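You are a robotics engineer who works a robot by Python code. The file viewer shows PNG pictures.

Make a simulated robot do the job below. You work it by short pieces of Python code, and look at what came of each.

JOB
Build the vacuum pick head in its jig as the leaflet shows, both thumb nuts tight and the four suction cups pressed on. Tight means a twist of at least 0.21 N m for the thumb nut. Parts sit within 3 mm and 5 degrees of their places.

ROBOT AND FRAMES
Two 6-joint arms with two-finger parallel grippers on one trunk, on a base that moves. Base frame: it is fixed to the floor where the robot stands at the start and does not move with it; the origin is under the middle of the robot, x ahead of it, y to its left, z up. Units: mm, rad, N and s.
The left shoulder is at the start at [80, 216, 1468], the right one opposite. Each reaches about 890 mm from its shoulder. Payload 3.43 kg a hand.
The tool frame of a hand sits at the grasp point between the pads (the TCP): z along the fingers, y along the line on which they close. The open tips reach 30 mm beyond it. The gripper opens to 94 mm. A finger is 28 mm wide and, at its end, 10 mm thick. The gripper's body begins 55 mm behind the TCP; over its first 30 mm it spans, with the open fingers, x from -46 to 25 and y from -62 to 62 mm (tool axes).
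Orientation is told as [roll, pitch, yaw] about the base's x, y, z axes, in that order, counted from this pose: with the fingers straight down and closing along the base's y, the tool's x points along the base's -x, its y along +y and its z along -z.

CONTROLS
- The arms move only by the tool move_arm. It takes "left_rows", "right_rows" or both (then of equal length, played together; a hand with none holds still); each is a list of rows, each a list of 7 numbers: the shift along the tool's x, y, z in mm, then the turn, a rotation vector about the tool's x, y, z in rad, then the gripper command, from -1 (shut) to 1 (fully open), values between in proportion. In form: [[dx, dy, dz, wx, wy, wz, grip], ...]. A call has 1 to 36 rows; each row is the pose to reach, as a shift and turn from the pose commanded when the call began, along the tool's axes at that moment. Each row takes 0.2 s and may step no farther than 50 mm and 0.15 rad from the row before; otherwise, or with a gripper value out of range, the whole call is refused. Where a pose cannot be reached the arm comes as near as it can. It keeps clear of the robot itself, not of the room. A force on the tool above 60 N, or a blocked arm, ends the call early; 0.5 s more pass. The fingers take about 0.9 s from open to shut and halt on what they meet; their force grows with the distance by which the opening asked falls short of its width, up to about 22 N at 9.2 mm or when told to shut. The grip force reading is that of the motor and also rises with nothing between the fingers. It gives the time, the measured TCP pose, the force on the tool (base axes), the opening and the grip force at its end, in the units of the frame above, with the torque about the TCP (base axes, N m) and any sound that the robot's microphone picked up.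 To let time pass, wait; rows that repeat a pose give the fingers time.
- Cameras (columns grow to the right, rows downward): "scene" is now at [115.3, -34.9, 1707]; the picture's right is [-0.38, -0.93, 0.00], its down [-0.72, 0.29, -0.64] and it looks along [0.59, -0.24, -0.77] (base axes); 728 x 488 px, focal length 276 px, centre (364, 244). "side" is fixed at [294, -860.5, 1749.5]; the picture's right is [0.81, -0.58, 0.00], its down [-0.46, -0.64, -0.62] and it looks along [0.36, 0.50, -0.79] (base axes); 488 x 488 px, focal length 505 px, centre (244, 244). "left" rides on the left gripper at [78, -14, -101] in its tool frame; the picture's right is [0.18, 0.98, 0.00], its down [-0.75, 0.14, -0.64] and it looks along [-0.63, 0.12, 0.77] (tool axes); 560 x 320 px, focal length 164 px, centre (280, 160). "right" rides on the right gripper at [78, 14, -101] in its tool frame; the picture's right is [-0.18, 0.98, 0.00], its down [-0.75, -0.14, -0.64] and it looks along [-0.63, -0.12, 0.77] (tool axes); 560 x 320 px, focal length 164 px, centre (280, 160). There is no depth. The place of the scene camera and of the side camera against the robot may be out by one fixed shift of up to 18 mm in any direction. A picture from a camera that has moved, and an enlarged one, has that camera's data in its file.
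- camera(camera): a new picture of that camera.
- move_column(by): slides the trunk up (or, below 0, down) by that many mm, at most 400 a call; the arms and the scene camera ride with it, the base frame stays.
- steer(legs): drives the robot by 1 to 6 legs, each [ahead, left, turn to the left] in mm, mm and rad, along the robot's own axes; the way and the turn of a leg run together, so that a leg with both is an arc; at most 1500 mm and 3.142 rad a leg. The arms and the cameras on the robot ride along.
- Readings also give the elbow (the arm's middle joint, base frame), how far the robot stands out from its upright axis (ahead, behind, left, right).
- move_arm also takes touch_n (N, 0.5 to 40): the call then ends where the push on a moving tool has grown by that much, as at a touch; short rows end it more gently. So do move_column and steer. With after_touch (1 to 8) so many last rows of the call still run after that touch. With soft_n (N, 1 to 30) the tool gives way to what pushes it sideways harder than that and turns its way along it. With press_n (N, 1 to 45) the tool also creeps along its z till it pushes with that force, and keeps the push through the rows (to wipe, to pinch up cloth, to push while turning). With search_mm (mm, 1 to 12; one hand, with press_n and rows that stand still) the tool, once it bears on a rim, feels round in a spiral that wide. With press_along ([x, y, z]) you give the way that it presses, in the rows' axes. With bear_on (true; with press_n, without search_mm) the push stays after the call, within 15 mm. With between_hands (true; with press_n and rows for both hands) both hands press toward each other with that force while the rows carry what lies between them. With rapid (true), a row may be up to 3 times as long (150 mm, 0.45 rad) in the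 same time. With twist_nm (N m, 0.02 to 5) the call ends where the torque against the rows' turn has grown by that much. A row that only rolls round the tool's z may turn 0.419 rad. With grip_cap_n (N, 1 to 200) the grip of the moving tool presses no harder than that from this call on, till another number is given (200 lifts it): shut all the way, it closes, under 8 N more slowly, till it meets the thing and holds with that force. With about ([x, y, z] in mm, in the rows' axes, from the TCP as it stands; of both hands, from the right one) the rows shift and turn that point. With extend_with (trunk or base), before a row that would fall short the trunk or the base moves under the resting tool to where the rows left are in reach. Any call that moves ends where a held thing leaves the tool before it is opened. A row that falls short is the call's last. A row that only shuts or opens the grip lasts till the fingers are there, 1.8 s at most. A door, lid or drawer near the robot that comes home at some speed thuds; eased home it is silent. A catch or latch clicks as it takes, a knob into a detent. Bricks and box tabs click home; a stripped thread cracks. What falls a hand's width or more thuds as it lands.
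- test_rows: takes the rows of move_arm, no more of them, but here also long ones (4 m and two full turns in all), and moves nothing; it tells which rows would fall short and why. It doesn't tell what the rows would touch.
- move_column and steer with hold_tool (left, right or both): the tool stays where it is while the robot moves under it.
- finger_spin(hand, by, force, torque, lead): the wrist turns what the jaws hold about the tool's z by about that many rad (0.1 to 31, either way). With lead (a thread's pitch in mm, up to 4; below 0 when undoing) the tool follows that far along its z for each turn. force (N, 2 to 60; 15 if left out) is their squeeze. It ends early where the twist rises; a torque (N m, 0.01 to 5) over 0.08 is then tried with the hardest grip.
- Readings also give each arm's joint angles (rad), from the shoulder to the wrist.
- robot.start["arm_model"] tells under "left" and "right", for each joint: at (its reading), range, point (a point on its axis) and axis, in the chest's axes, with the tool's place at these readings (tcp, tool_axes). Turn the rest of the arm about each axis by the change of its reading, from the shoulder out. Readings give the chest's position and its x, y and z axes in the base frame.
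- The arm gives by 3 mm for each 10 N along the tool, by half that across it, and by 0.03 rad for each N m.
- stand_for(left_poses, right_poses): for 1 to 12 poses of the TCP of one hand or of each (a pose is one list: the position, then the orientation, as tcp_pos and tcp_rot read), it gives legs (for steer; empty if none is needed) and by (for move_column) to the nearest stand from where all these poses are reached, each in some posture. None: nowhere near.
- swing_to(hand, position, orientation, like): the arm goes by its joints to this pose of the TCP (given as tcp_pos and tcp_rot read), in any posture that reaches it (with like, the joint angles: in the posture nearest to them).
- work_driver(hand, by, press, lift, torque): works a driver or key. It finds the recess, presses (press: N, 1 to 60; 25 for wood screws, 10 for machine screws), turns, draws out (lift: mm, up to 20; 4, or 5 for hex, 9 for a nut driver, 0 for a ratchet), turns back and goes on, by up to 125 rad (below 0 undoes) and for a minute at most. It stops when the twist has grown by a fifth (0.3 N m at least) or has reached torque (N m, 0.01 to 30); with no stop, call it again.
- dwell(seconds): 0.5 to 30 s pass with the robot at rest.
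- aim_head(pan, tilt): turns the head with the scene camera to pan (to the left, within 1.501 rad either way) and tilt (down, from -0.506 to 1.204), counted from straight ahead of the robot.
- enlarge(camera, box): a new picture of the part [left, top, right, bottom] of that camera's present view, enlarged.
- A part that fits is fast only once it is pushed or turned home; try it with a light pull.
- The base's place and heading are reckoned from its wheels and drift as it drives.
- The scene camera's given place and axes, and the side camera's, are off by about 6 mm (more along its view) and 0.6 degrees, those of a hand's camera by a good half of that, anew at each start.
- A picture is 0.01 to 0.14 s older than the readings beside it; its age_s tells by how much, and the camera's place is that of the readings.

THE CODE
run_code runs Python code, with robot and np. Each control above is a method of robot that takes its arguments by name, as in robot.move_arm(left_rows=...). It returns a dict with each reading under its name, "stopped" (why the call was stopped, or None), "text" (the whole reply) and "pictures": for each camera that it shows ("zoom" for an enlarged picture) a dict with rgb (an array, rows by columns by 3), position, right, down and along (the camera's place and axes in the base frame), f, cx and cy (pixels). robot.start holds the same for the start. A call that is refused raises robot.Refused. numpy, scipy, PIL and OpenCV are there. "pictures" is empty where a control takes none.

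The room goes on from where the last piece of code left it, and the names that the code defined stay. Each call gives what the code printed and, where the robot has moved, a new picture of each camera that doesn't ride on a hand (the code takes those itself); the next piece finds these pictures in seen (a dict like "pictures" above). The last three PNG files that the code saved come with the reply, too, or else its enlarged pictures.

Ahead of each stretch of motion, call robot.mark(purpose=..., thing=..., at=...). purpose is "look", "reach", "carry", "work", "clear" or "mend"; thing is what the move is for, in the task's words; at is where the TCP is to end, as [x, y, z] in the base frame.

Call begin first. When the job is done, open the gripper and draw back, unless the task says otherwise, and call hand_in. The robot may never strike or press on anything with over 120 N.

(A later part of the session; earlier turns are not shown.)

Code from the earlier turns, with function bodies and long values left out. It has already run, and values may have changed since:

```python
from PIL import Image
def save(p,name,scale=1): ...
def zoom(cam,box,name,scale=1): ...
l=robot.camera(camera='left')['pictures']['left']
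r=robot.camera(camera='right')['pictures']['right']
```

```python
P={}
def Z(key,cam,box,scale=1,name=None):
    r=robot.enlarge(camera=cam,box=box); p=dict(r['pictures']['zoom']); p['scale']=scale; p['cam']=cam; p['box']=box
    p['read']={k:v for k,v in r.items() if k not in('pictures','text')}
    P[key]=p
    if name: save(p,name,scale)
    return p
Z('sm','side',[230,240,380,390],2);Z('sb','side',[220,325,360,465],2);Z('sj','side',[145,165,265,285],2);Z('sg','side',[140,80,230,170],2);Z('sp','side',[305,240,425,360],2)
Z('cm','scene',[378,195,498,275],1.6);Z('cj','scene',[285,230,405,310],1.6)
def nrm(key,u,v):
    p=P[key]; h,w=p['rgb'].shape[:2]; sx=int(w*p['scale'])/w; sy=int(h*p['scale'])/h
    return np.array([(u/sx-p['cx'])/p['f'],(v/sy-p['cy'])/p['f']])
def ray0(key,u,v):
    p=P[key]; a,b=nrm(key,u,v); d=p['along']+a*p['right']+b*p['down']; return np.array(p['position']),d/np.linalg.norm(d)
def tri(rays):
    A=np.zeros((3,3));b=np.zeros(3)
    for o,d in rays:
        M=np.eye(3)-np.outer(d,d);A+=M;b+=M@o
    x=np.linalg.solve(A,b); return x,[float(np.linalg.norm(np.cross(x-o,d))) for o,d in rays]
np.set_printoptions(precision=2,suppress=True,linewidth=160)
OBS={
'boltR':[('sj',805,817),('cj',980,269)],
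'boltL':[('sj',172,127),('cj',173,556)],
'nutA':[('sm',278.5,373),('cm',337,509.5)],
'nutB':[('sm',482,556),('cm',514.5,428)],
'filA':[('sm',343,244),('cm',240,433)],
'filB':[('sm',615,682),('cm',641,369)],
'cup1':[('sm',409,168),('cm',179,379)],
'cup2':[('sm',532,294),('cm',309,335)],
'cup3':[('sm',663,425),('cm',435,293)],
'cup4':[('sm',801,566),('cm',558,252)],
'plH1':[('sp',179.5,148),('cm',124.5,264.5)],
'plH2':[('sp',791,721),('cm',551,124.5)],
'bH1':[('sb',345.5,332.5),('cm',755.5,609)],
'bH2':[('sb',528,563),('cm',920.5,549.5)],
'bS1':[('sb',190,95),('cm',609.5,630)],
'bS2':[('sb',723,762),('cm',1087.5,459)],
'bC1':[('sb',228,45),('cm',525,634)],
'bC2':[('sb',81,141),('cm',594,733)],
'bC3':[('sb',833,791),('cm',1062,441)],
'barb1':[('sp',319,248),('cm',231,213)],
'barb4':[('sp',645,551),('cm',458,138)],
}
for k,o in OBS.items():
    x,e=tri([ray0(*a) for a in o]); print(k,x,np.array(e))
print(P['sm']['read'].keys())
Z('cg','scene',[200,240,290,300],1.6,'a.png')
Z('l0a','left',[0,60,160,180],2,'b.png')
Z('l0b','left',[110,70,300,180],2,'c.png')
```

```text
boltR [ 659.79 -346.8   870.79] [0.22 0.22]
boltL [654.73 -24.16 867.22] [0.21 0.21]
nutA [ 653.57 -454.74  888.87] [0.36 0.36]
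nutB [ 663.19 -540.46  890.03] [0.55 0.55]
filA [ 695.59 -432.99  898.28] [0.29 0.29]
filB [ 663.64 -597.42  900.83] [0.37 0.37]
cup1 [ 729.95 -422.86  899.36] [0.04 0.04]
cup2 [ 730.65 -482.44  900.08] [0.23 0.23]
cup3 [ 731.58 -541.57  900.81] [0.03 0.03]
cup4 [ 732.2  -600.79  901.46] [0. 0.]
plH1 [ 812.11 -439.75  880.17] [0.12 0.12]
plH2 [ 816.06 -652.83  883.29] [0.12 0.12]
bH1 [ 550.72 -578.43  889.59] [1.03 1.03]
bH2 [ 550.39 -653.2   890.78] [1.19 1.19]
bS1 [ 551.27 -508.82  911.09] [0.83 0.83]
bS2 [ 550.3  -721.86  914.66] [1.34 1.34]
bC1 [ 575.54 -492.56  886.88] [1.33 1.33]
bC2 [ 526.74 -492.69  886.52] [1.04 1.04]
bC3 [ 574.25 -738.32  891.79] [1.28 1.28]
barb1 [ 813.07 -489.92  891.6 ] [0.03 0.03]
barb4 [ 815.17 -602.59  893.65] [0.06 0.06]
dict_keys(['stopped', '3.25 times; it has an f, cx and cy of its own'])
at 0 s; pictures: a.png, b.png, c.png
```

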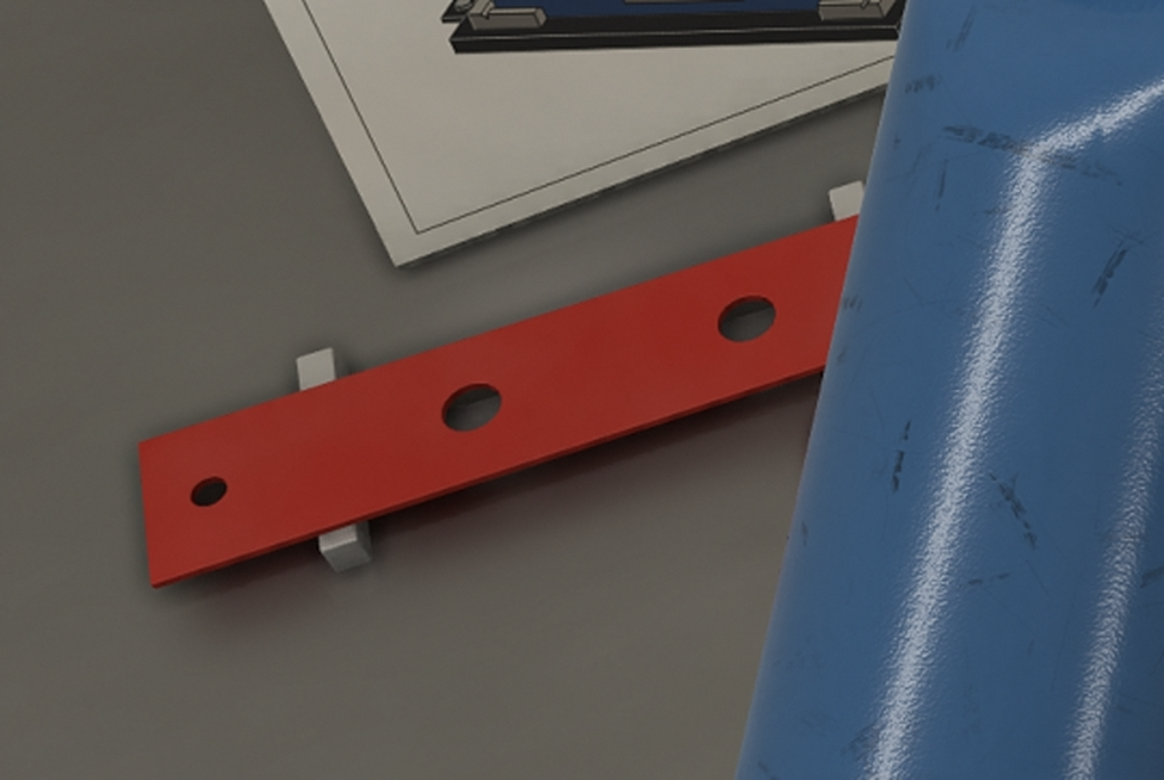

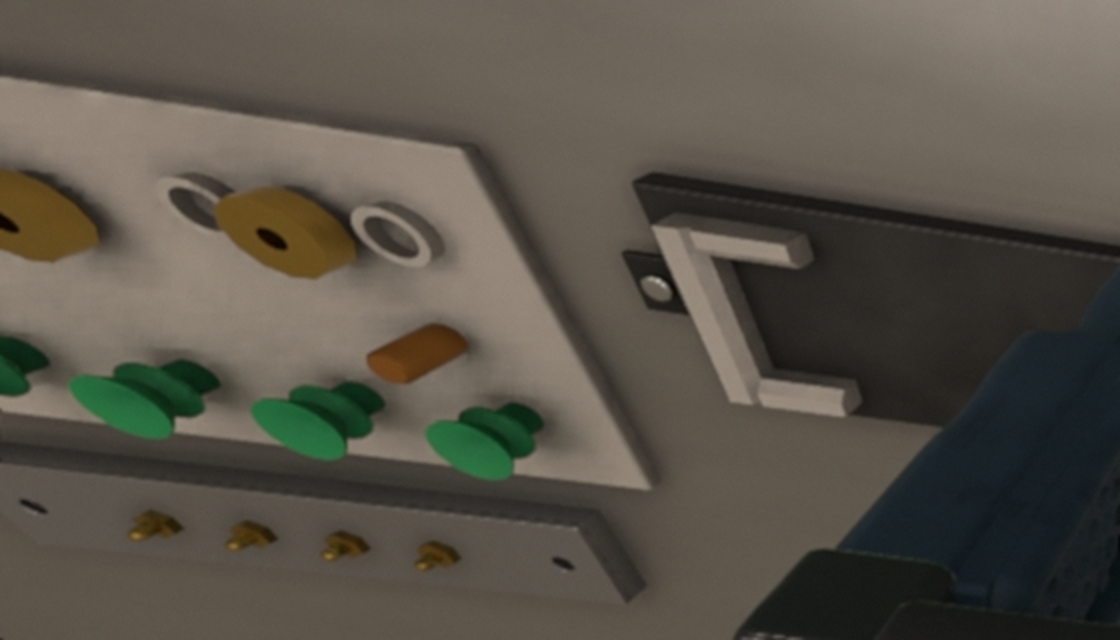

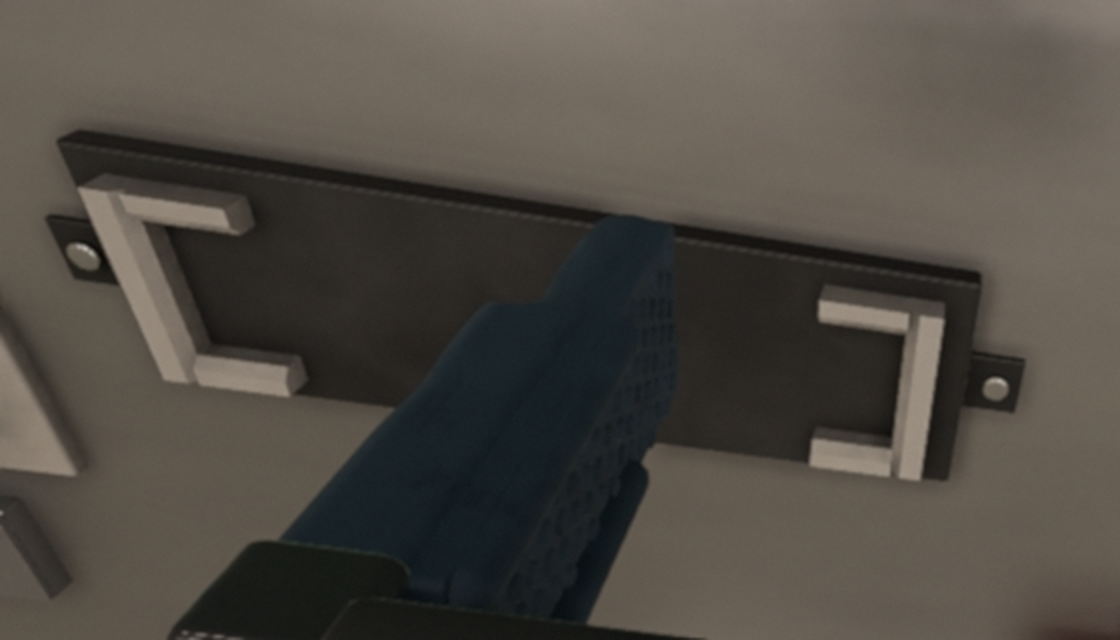

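```python
OBS.update({'gH1':[('sg',243,228),('cg',209,491)],'gH2':[('sg',384,361),('cg',471.5,407)],'gH3':[('sg',545.5,514),('cg',746.5,318)],
'gC1':[('sg',291,164),('cg',139,443)],'gC2':[('sg',130,234),('cg',151,583)]})
for k in ['gH1','gH2','gH3','gC1','gC2']:
    x,e=tri([ray0(*a) for a in OBS[k]]); print(k,x,np.array(e))
Z('s_base','side',[0,180,308,488],2,'a.png')
Z('c_base','scene',[150,250,510,488],1.6,'b.png')
Z('s_rh','side',[70,320,180,430],2,'c.png')
```

```text
gH1 [803.05 251.33 874.52] [0.56 0.56]
gH2 [804.29 181.61 874.94] [0.43 0.43]
gH3 [805.73 105.79 875.4 ] [0.48 0.48]
gC1 [827.31 268.5  874.13] [0.5 0.5]
gC2 [778.7  267.89 873.43] [0.85 0.85]
at 0 s; pictures: a.png, b.png, c.png
```

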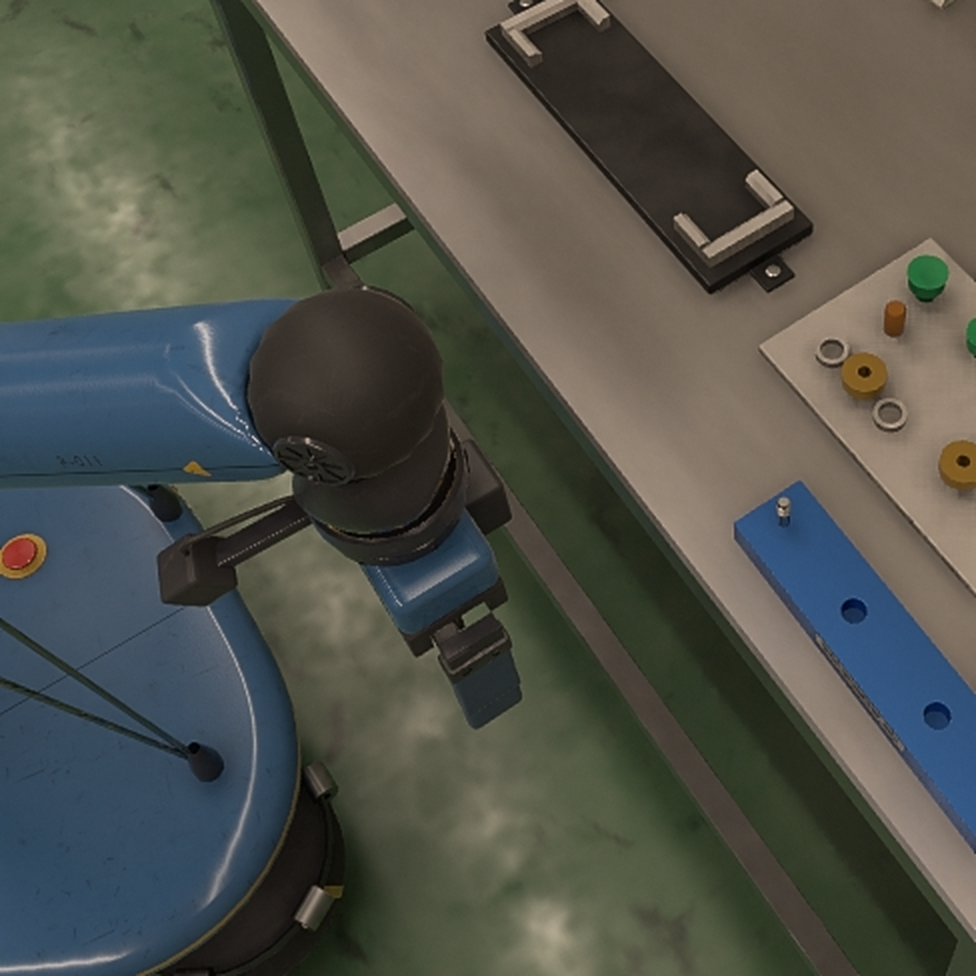

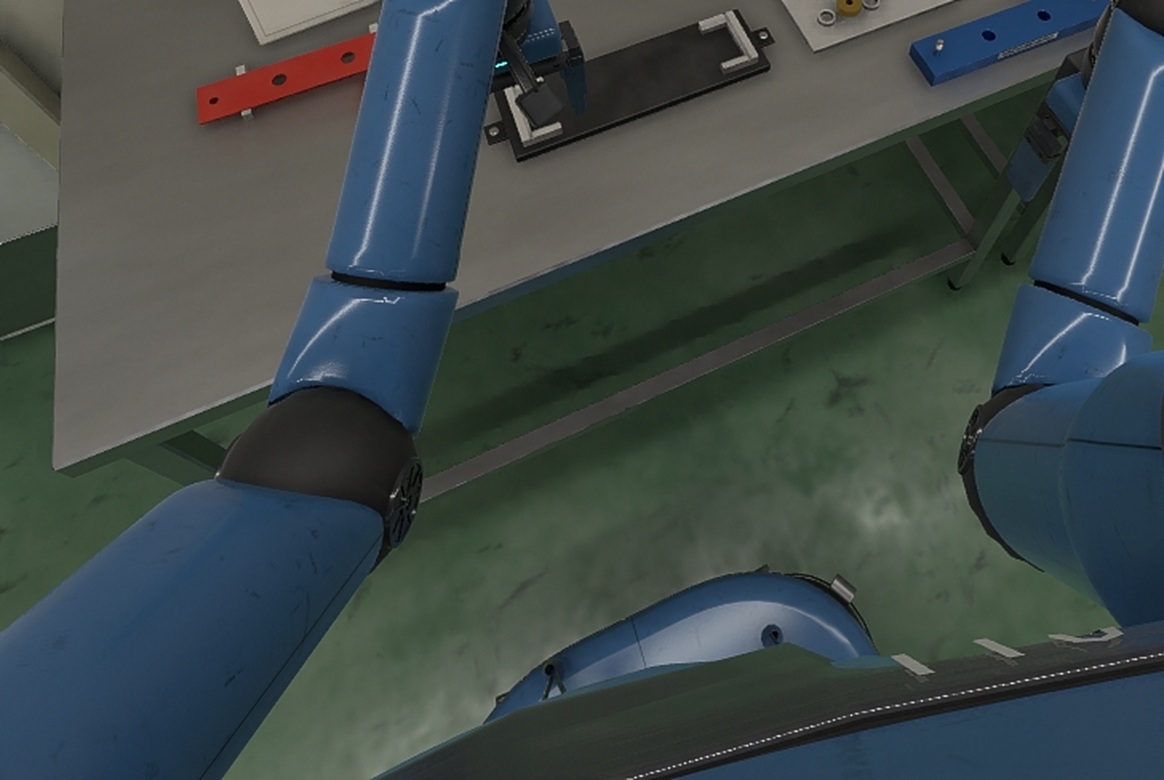

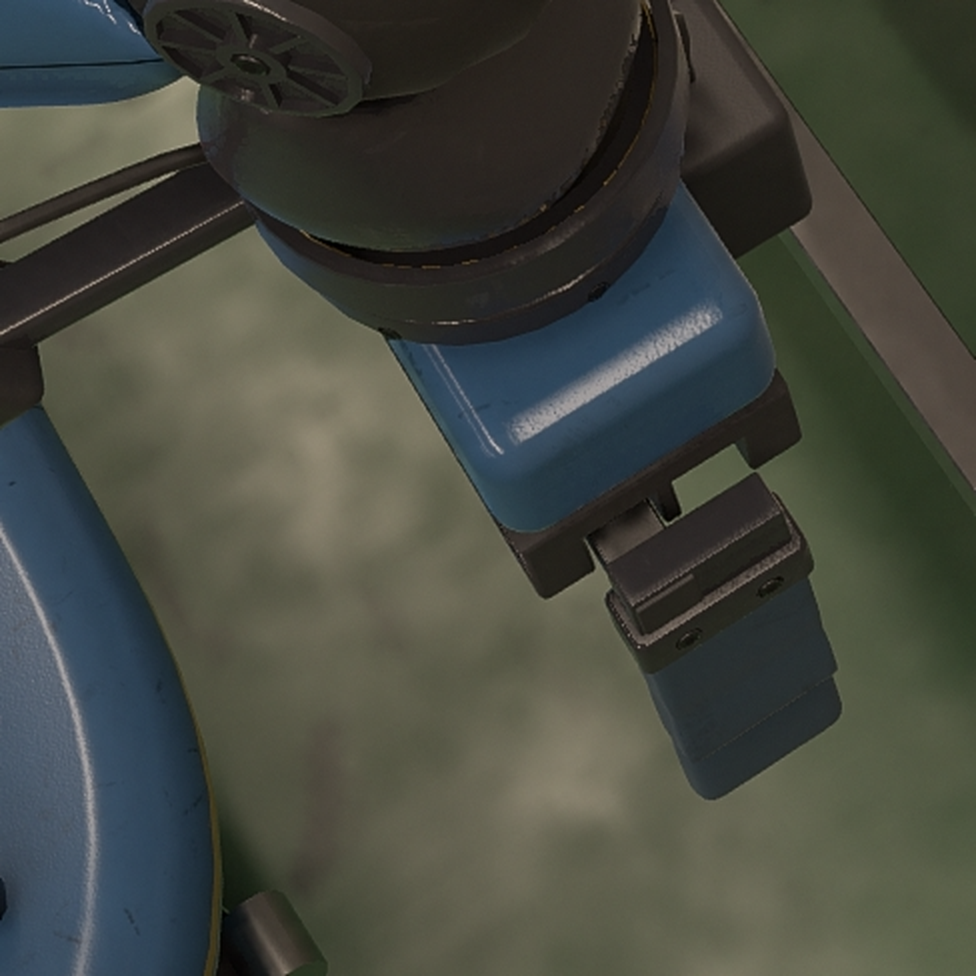

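```python
def hit(r,z): o,d=r; return o+d*(z-o[2])/d[2]
print('table edge',hit(ray0('c_base',55,467),860),hit(ray0('c_base',1050,70),868),hit(ray0('s_base',700,592),866))
for z in (150,180,200,220):
    print('bar',z,hit(ray0('c_base',700,380),z),hit(ray0('s_base',700,808),z))
for z in (200,250,300,350):
    print('basefront',z,hit(ray0('c_base',633,615),z),hit(ray0('s_base',237,588),z),hit(ray0('s_base',340,860),z))
print(hit(ray0('c_base',953,287),0))
print(robot.stand_for(left_poses=[[805,144,898,0,0,-1.57],[657,-185,925,0,0,-1.57],[657,-185,970,0,0,-1.57]],
  right_poses=[[550,-615,900,0,0,-1.57],[550,-615,960,0,0,-1.57],[657,-185,975,0,0,-1.57],[814,-546,900,0,0,-1.57],[732,-600,905,0,0,-1.57],[655,-79,940,0,0,-1.57]])['text'])
from scipy.spatial.transform import Rotation as Rot
from scipy.optimize import least_squares
AM=robot.start['arm_model']
def fk(hand,q):
    m=AM[hand]; R=np.eye(3); t=np.zeros(3)
    for i in range(7):
        ax=np.array(m['axis'][i]); 
        if np.linalg.norm(ax)<.5: continue
        ax=ax/np.linalg.norm(ax); pt=np.array(m['point'][i]); Ri=Rot.from_rotvec(ax*(q[i]-m['at'][i])).as_matrix()
        t=t+R@(pt-Ri@pt); R=R@Ri
    return R@np.array(m['tcp'])+t, R@np.array(m['tool_axes']).T
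R0=np.diag([-1.,1,-1])
def Rof(rpy): return Rot.from_euler('xyz',rpy).as_matrix()@R0
def ik(hand,pos,yaw,chest):
    m=AM[hand]; idx=[0,1,3,4,5,6]
    def f(x):
        q=np.zeros(7); q[idx]=x; p,R=fk(hand,q)
        return np.r_[p+chest-pos,200*Rot.from_matrix(R@Rof([0,0,yaw]).T).as_rotvec()]
    s=least_squares(f,[0,0.7,1.0,0,-1.7,0]); return s.x,np.linalg.norm(s.fun)
T=[('right',[550,-615,900]),('right',[550,-615,950]),('right',[570,-400,950]),('right',[657,-185,950]),('right',[659,-292,985]),('right',[654,-455,975]),('right',[814,-546,900]),('right',[732,-600,905]),('right',[655,-79,940]),('left',[805,144,898]),('left',[657,-185,925]),('left',[657,-185,975]),('left',[780,144,1000])]
for chest in ([145,-130,1370],[150,-140,1390]):
    print(chest)
    for h,p in T:
        q,e=ik(h,np.array(p),-1.57,np.array(chest)); print(h,p,q,round(e,1))
# leaflet
print('leaflet',tri([ray0('sg',574,262),ray0('cg',396,266)]))
P['s0']=dict(robot.start['pictures']['side'],scale=1,cam='side');P['c0']=dict(robot.start['pictures']['scene'],scale=1,cam='scene')
print(tri([ray0('s0',354.7,65.5),ray0('c0',310.2,149.8)]),tri([ray0('s0',298,180),ray0('c0',332.5,222.5)]))
```

```text
table edge [478.33 405.42 860.  ] [ 493.33 -628.7   868.  ] [ 491.92 -508.43  866.  ]
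bar 150 [ 519.95 -214.37  150.  ] [ 526.51 -410.68  150.  ]
bar 180 [ 512.16 -210.92  180.  ] [ 522.14 -419.12  180.  ]
bar 200 [ 506.96 -208.61  200.  ] [ 519.24 -424.74  200.  ]
bar 220 [ 501.76 -206.31  220.  ] [ 516.33 -430.37  220.  ]
basefront 200 [254.57  -3.14 200.  ] [253.47  38.61 200.  ] [ 220.05 -269.79  200.  ]
basefront 250 [249.95  -4.2  250.  ] [254.78   9.59 250.  ] [ 222.44 -288.85  250.  ]
basefront 300 [245.33  -5.25 300.  ] [256.09 -19.42 300.  ] [ 224.82 -307.91  300.  ]
basefront 350 [240.71  -6.3  350.  ] [257.39 -48.43 350.  ] [ 227.21 -326.97  350.  ]
[ 532.25 -754.35    0.  ]
legs: None
by: None
[145, -130, 1370]
right [550, -615, 900] [ 0.69  0.21  1.73 -0.   -1.94  0.88] 0.0
right [550, -615, 950] [ 0.69  0.26  1.83 -0.   -2.09  0.88] 0.0
right [570, -400, 950] [ 0.16  0.07  2.08  0.   -2.15  1.41] 0.0
right [657, -185, 950] [-0.36  0.36  1.69  0.   -2.04  1.93] 0.0
right [659, -292, 985] [-0.12  0.34  1.84  0.   -2.17  1.69] 0.0
right [654, -455, 975] [ 0.25  0.34  1.8   0.   -2.14  1.32] 0.0
right [814, -546, 900] [ 0.33  0.93  0.51  0.   -1.44  1.24] 0.0
right [732, -600, 905] [ 0.47  0.65  1.06 -0.   -1.71  1.11] 0.0
right [655, -79, 940] [-0.55  0.47  1.47  0.   -1.94  2.12] 0.0
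left [805, 144, 898] [ 0.1   0.71  0.93 -0.   -1.64 -1.67] 0.0
left [657, -185, 925] [-0.56  0.47  1.42  0.   -1.89 -1.01] 0.0
left [657, -185, 975] [-0.56  0.51  1.52  0.   -2.03 -1.01] 0.0
left [780, 144, 1000] [ 0.1   0.67  1.33 -0.   -1.99 -1.67] 0.0
[150, -140, 1390]
right [550, -615, 900] [ 0.68  0.17  1.72 -0.   -1.89  0.89] 0.0
right [550, -615, 950] [ 0.68  0.21  1.83 -0.   -2.04  0.89] 0.0
right [570, -400, 950] [ 0.13  0.03  2.06  0.   -2.09  1.44] 0.0
right [657, -185, 950] [-0.38  0.34  1.65  0.   -1.99  1.95] 0.0
right [659, -292, 985] [-0.15  0.3   1.82  0.   -2.12  1.72] 0.0
right [654, -455, 975] [ 0.23  0.3   1.79  0.   -2.09  1.34] 0.0
right [814, -546, 900] [ 0.32  0.91  0.49  0.   -1.4   1.25] 0.0
right [732, -600, 905] [ 0.45  0.61  1.06 -0.   -1.67  1.12] 0.0
right [655, -79, 940] [-0.58  0.46  1.43  0.   -1.89  2.15] 0.0
left [805, 144, 898] [ 0.12  0.7   0.88 -0.   -1.58 -1.69] 0.0
left [657, -185, 925] [-0.55  0.43  1.42  0.   -1.85 -1.02] 0.0
left [657, -185, 975] [-0.55  0.47  1.53  0.   -1.99 -1.02] 0.0
left [780, 144, 1000] [ 0.12  0.64  1.31 -0.   -1.95 -1.69] 0.0
leaflet (array([871.18, 199.16, 865.88]), [0.3736740296809701, 0.37367402968100066])
(array([1059.34, -200.81, 1127.31]), [1.3985836659996749, 1.398583665999459]) (array([ 913.55, -216.14,  871.61]), [2.8867977007208214, 2.8867977007212806])
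at 0 s; pictures: scene, side
```

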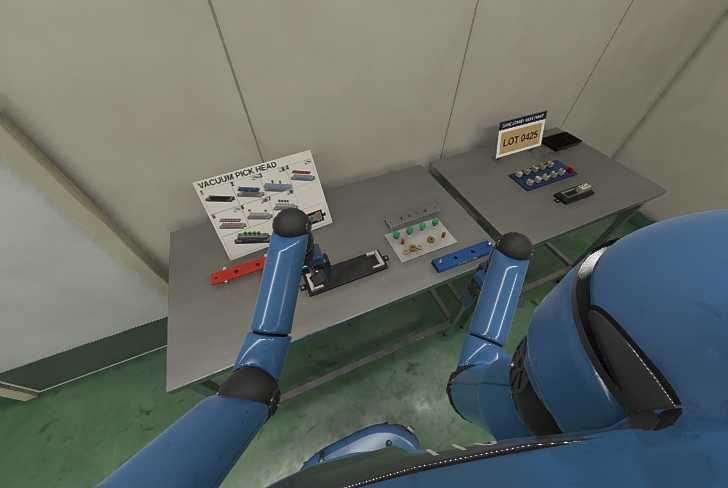

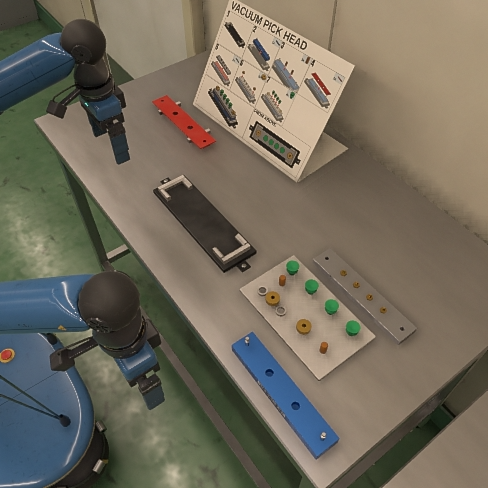

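```python
import cv2,time
V={}
CAM={'scene':(728,488,275.5),'side':(488,488,505.3),'left':(560,320,164.3),'right':(560,320,164.3)}
ST=dict(robot.start)
def snap(key,cam,boxes,k=6,epoch=1):
    W,H,f=CAM[cam]; tw,th=W/k,H/k
    if not isinstance(boxes[0],(list,tuple,np.ndarray)): boxes=[boxes]
    img=np.zeros((H*k,W*k,3),np.uint8); F=f*k; CX,CY=W*k/2,H*k/2
    for b in boxes:
        b=[max(0,b[0]),max(0,b[1]),min(W,b[2]),min(H,b[3])]
        def starts(a,c,t,M):
            if c-a<=t: return [min(max(0,(a+c-t)/2),M-t)]
            n=int(np.ceil((c-a-t)/(t-3)))+1; return list(np.linspace(a,c-t,n))
        for x in starts(b[0],b[2],tw,W):
            for y in starts(b[1],b[3],th,H):
                p=robot.enlarge(camera=cam,box=[float(x),float(y),float(x+tw),float(y+th)])['pictures']['zoom']
                s=F/p['f']
                M=np.array([[s,0,CX-s*p['cx']+(s-1)*.5],[0,s,CY-s*p['cy']+(s-1)*.5]])
                w=cv2.warpAffine(np.asarray(p['rgb']),M,(W*k,H*k),flags=cv2.INTER_CUBIC)
                m0=np.zeros(p['rgb'].shape[:2],np.uint8); m0[2:-2,2:-2]=1
                m=cv2.warpAffine(m0,M,(W*k,H*k),flags=cv2.INTER_NEAREST)>0
                img[m]=w[m]
    Rm=np.array([p['right'],p['down'],p['along']]).T; u,_,vt=np.linalg.svd(Rm)
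    v=dict(img=img,f=F,cx=CX,cy=CY,pos=np.array(p['position'],float),R=u@vt,cam=cam,k=k,epoch=epoch)
    for h in('left','right'): v[h]=(np.array(ST[h+'_tcp_pos'],float),Rof(ST[h+'_tcp_rot']),ST[h+'_grip_width'])
    V[key]=v; return v
t=time.time()
snap('C0','scene',[[200,245,300,295],[295,200,500,305]],epoch=0)
snap('S0','side',[[145,88,222,160],[148,170,262,278],[225,245,420,462],[100,110,140,170],[125,360,175,415]],epoch=0)
snap('L0','left',[[0,60,360,180]],k=4,epoch=0)
snap('R0','right',[[170,95,400,210],[410,165,560,235]],k=6,epoch=0)
print(time.time()-t)
def crop(key,box,name,s=1.0):
    im=V[key]['img'][box[1]:box[3],box[0]:box[2]]
    im=cv2.resize(im,None,fx=s,fy=s,interpolation=cv2.INTER_CUBIC); Image.fromarray(im).save(name)
crop('R0',[1020,570,2400,1260],'a.png',1)
crop('S0',[1400,1460,2400,2300],'b.png',1.4)
crop('C0',[2260,1200,3000,1680],'c.png',2)
```

```text
21.342082262039185
at 0 s; pictures: a.png, b.png, c.png
```

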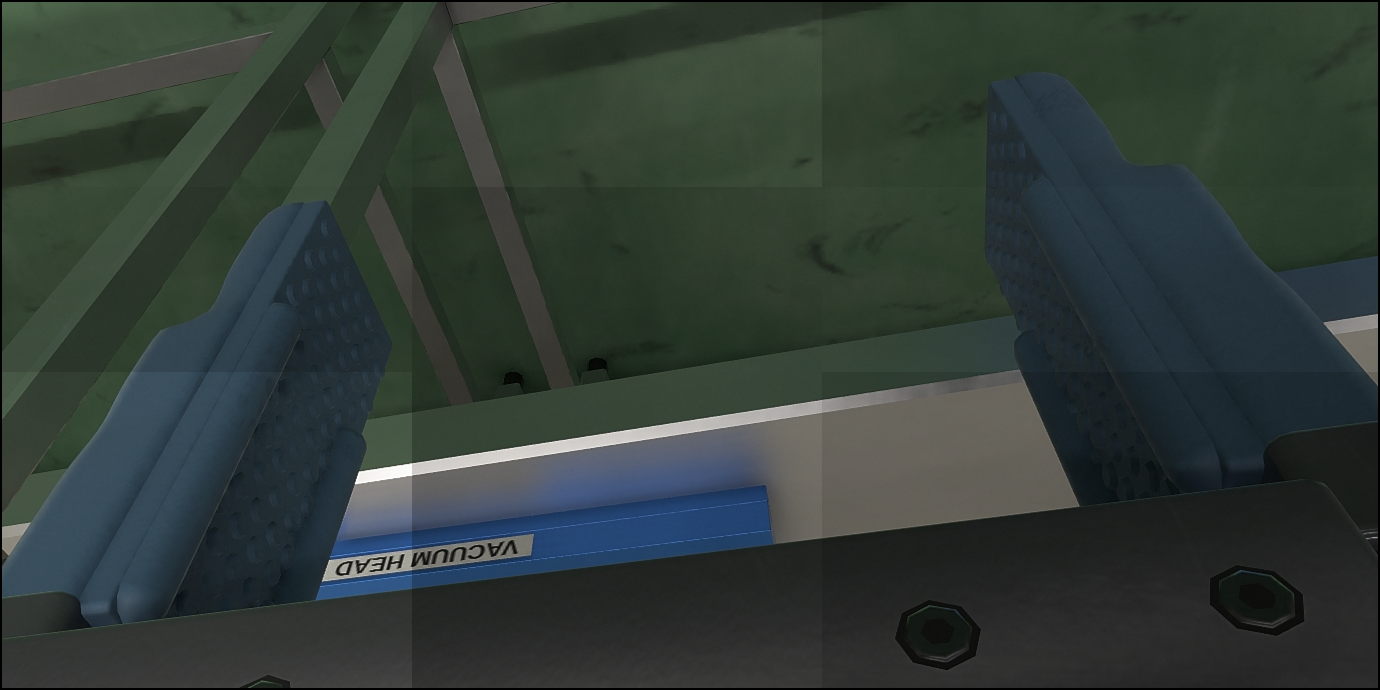

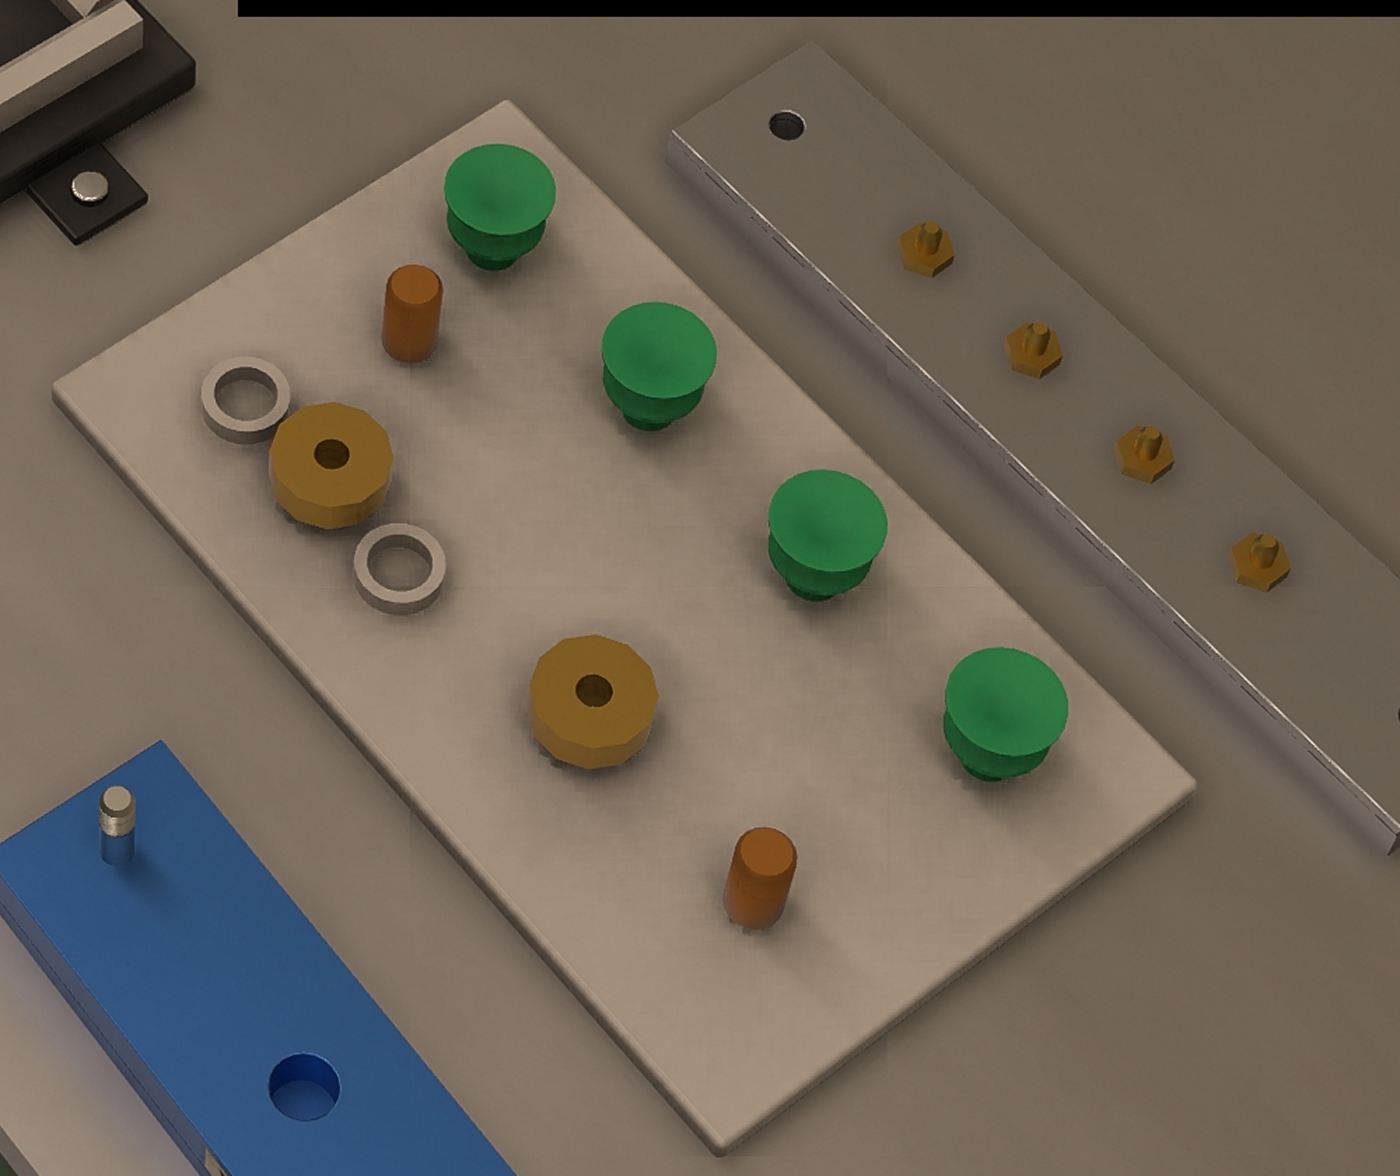

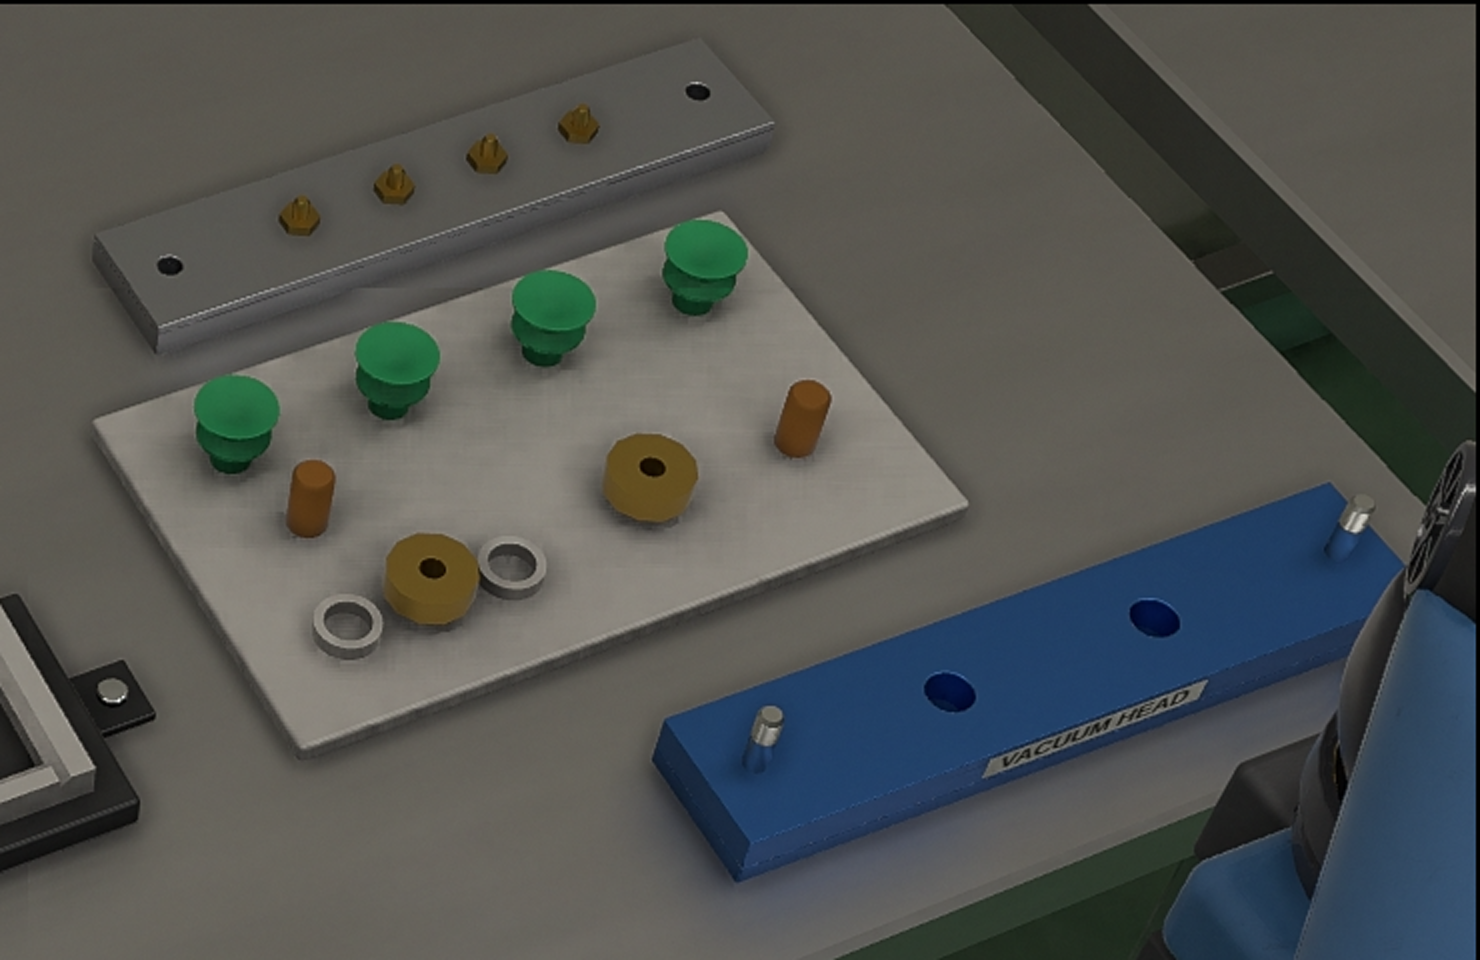

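```python
def upd(r,show=True,hands=('left','right')):
    for k,v in r.items():
        if k!='pictures': ST[k]=v
    if show:
        print('t',r.get('time'),'stopped:',r['stopped'],'chest',r.get('chest position'))
        for h in hands:
            if h+'_tcp_pos' in r: print(' ',h,r[h+'_tcp_pos'],r[h+'_tcp_rot'],'F',r[h+'_wrist_force'],'T',r[h+'_torque'],'w',r[h+'_grip_width'],r[h+'_gripper_force'],'q',r[h+'_joint angles'])
        std=set(robot.start.keys())
        for ln in r['text'].split('\n'):
            if ln.split(':')[0] not in std: print('  |',ln)
    return r
robot.mark(purpose='reach',thing='blue base of the vacuum pick head',at=[510,-668,1000])
r=upd(robot.steer(legs=[[170,-170,0]])); print(r['robot x, y, heading'])
l=robot.camera(camera='left')['pictures']['left']; rr=robot.camera(camera='right')['pictures']['right']
Image.fromarray(np.vstack([l['rgb'],rr['rgb']])).resize((1120,1280),Image.LANCZOS).save('c.png')
```

```text
t 2.0 stopped: None chest [175.1, -170.6, 1467.7]
  left [702.7, -218.0, 1070.1] [0.004, 0.0, -0.001] F [0.4, 0.9, 0.3] T [0.04, 0.01, -0.06] w 94.1 0.0 q [-0.532, 0.541, 0.0, 1.466, 0.0, -2.007, 0.532]
  right [514.4, -669.1, 997.5] [0.002, 0.002, -0.001] F [0.9, -0.6, -0.2] T [0.01, 0.03, 0.0] w 94.0 0.0 q [0.827, 0.115, 0.0, 1.866, 0.0, -1.983, -0.827]
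[169.5, -165.7, -0.002]
at 2 s; pictures: scene, side, c.png
```

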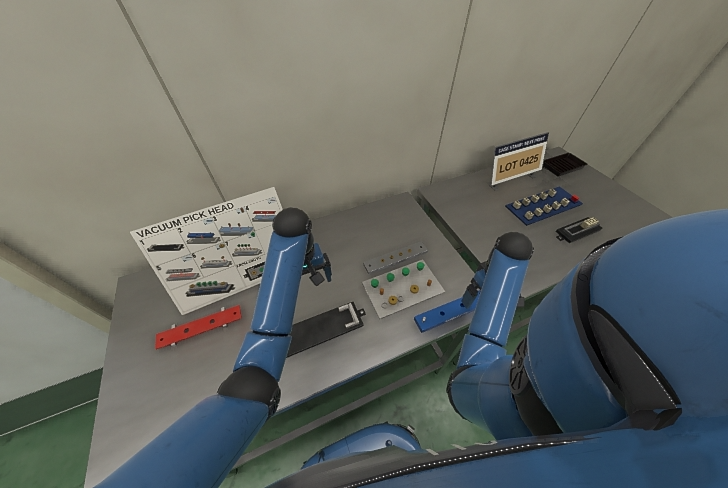

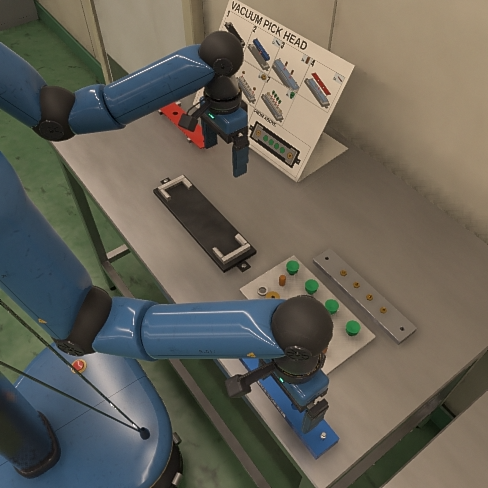

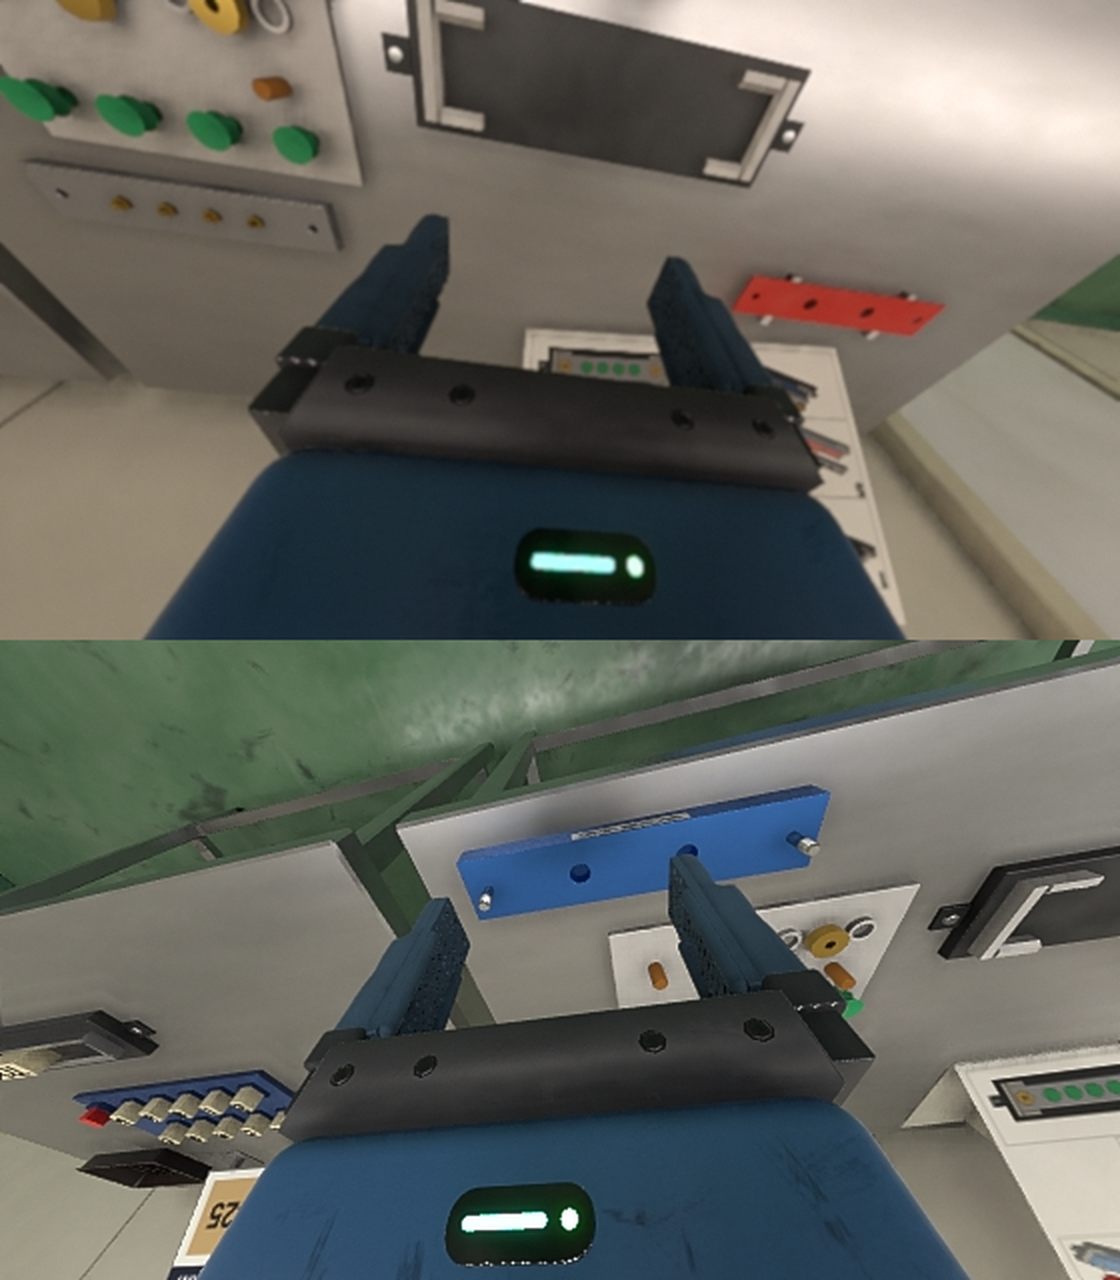

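```python
snap('C1','scene',[[150,300,250,352],[280,240,480,360]])
snap('L1','left',[[0,0,480,175]],k=4)
snap('R1','right',[[190,60,560,200]],k=6)
snap('S1','side',[[205,115,260,185],[280,375,345,440]])
for key in ['L0','L1','R0','R1']:
    v=V[key]; p,R,w=v[v['cam']]; print(key,R.T@(v['pos']-p),Rot.from_matrix(R.T@v['R']).as_rotvec()*1000)
for key in ['C0','C1','S0','S1']: print(key,V[key]['pos'],Rot.from_matrix(V[key]['R']).as_rotvec()*1000)
print(ST['chest axes'])
for h in('left','right'):
    p,R=fk(h,ST[h+'_joint angles']); print(h,np.array(ST['chest axes']).T@p+ST['chest position'])
crop('R1',[1140,360,2700,1200],'a.png',1)
crop('L1',[0,0,1920,700],'b.png',1)
crop('R1',[2300,560,3360,1200],'c.png',1.4)
```

```text
L0 [  78.71  -15.32 -101.26] [-579.77 -480.96 1327.34]
L1 [  76.08  -15.87 -100.76] [-578.19 -481.48 1322.42]
R0 [  77.03   13.35 -101.6 ] [-504.19 -608.46 1674.52]
R1 [  77.32   16.73 -103.11] [-507.61 -606.88 1675.59]
C0 [ 115.3  -34.9 1707. ] [-1477.08  2198.02  -787.86]
C1 [ 289.3 -206.4 1706.7] [-1477.46  2199.13  -784.07]
S0 [ 294.  -860.5 1749.5] [-2376.91   760.17  -262.53]
S1 [ 294.  -860.5 1749.5] [-2376.91   760.17  -262.53]
[[1.0, 0.0002, -0.0016], [-0.0002, 1.0, 0.0022], [0.0016, -0.0022, 1.0]]
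left [ 703.95 -218.55 1071.16]
right [ 514.16 -667.59  998.26]
at 2 s; pictures: a.png, b.png, c.png
```

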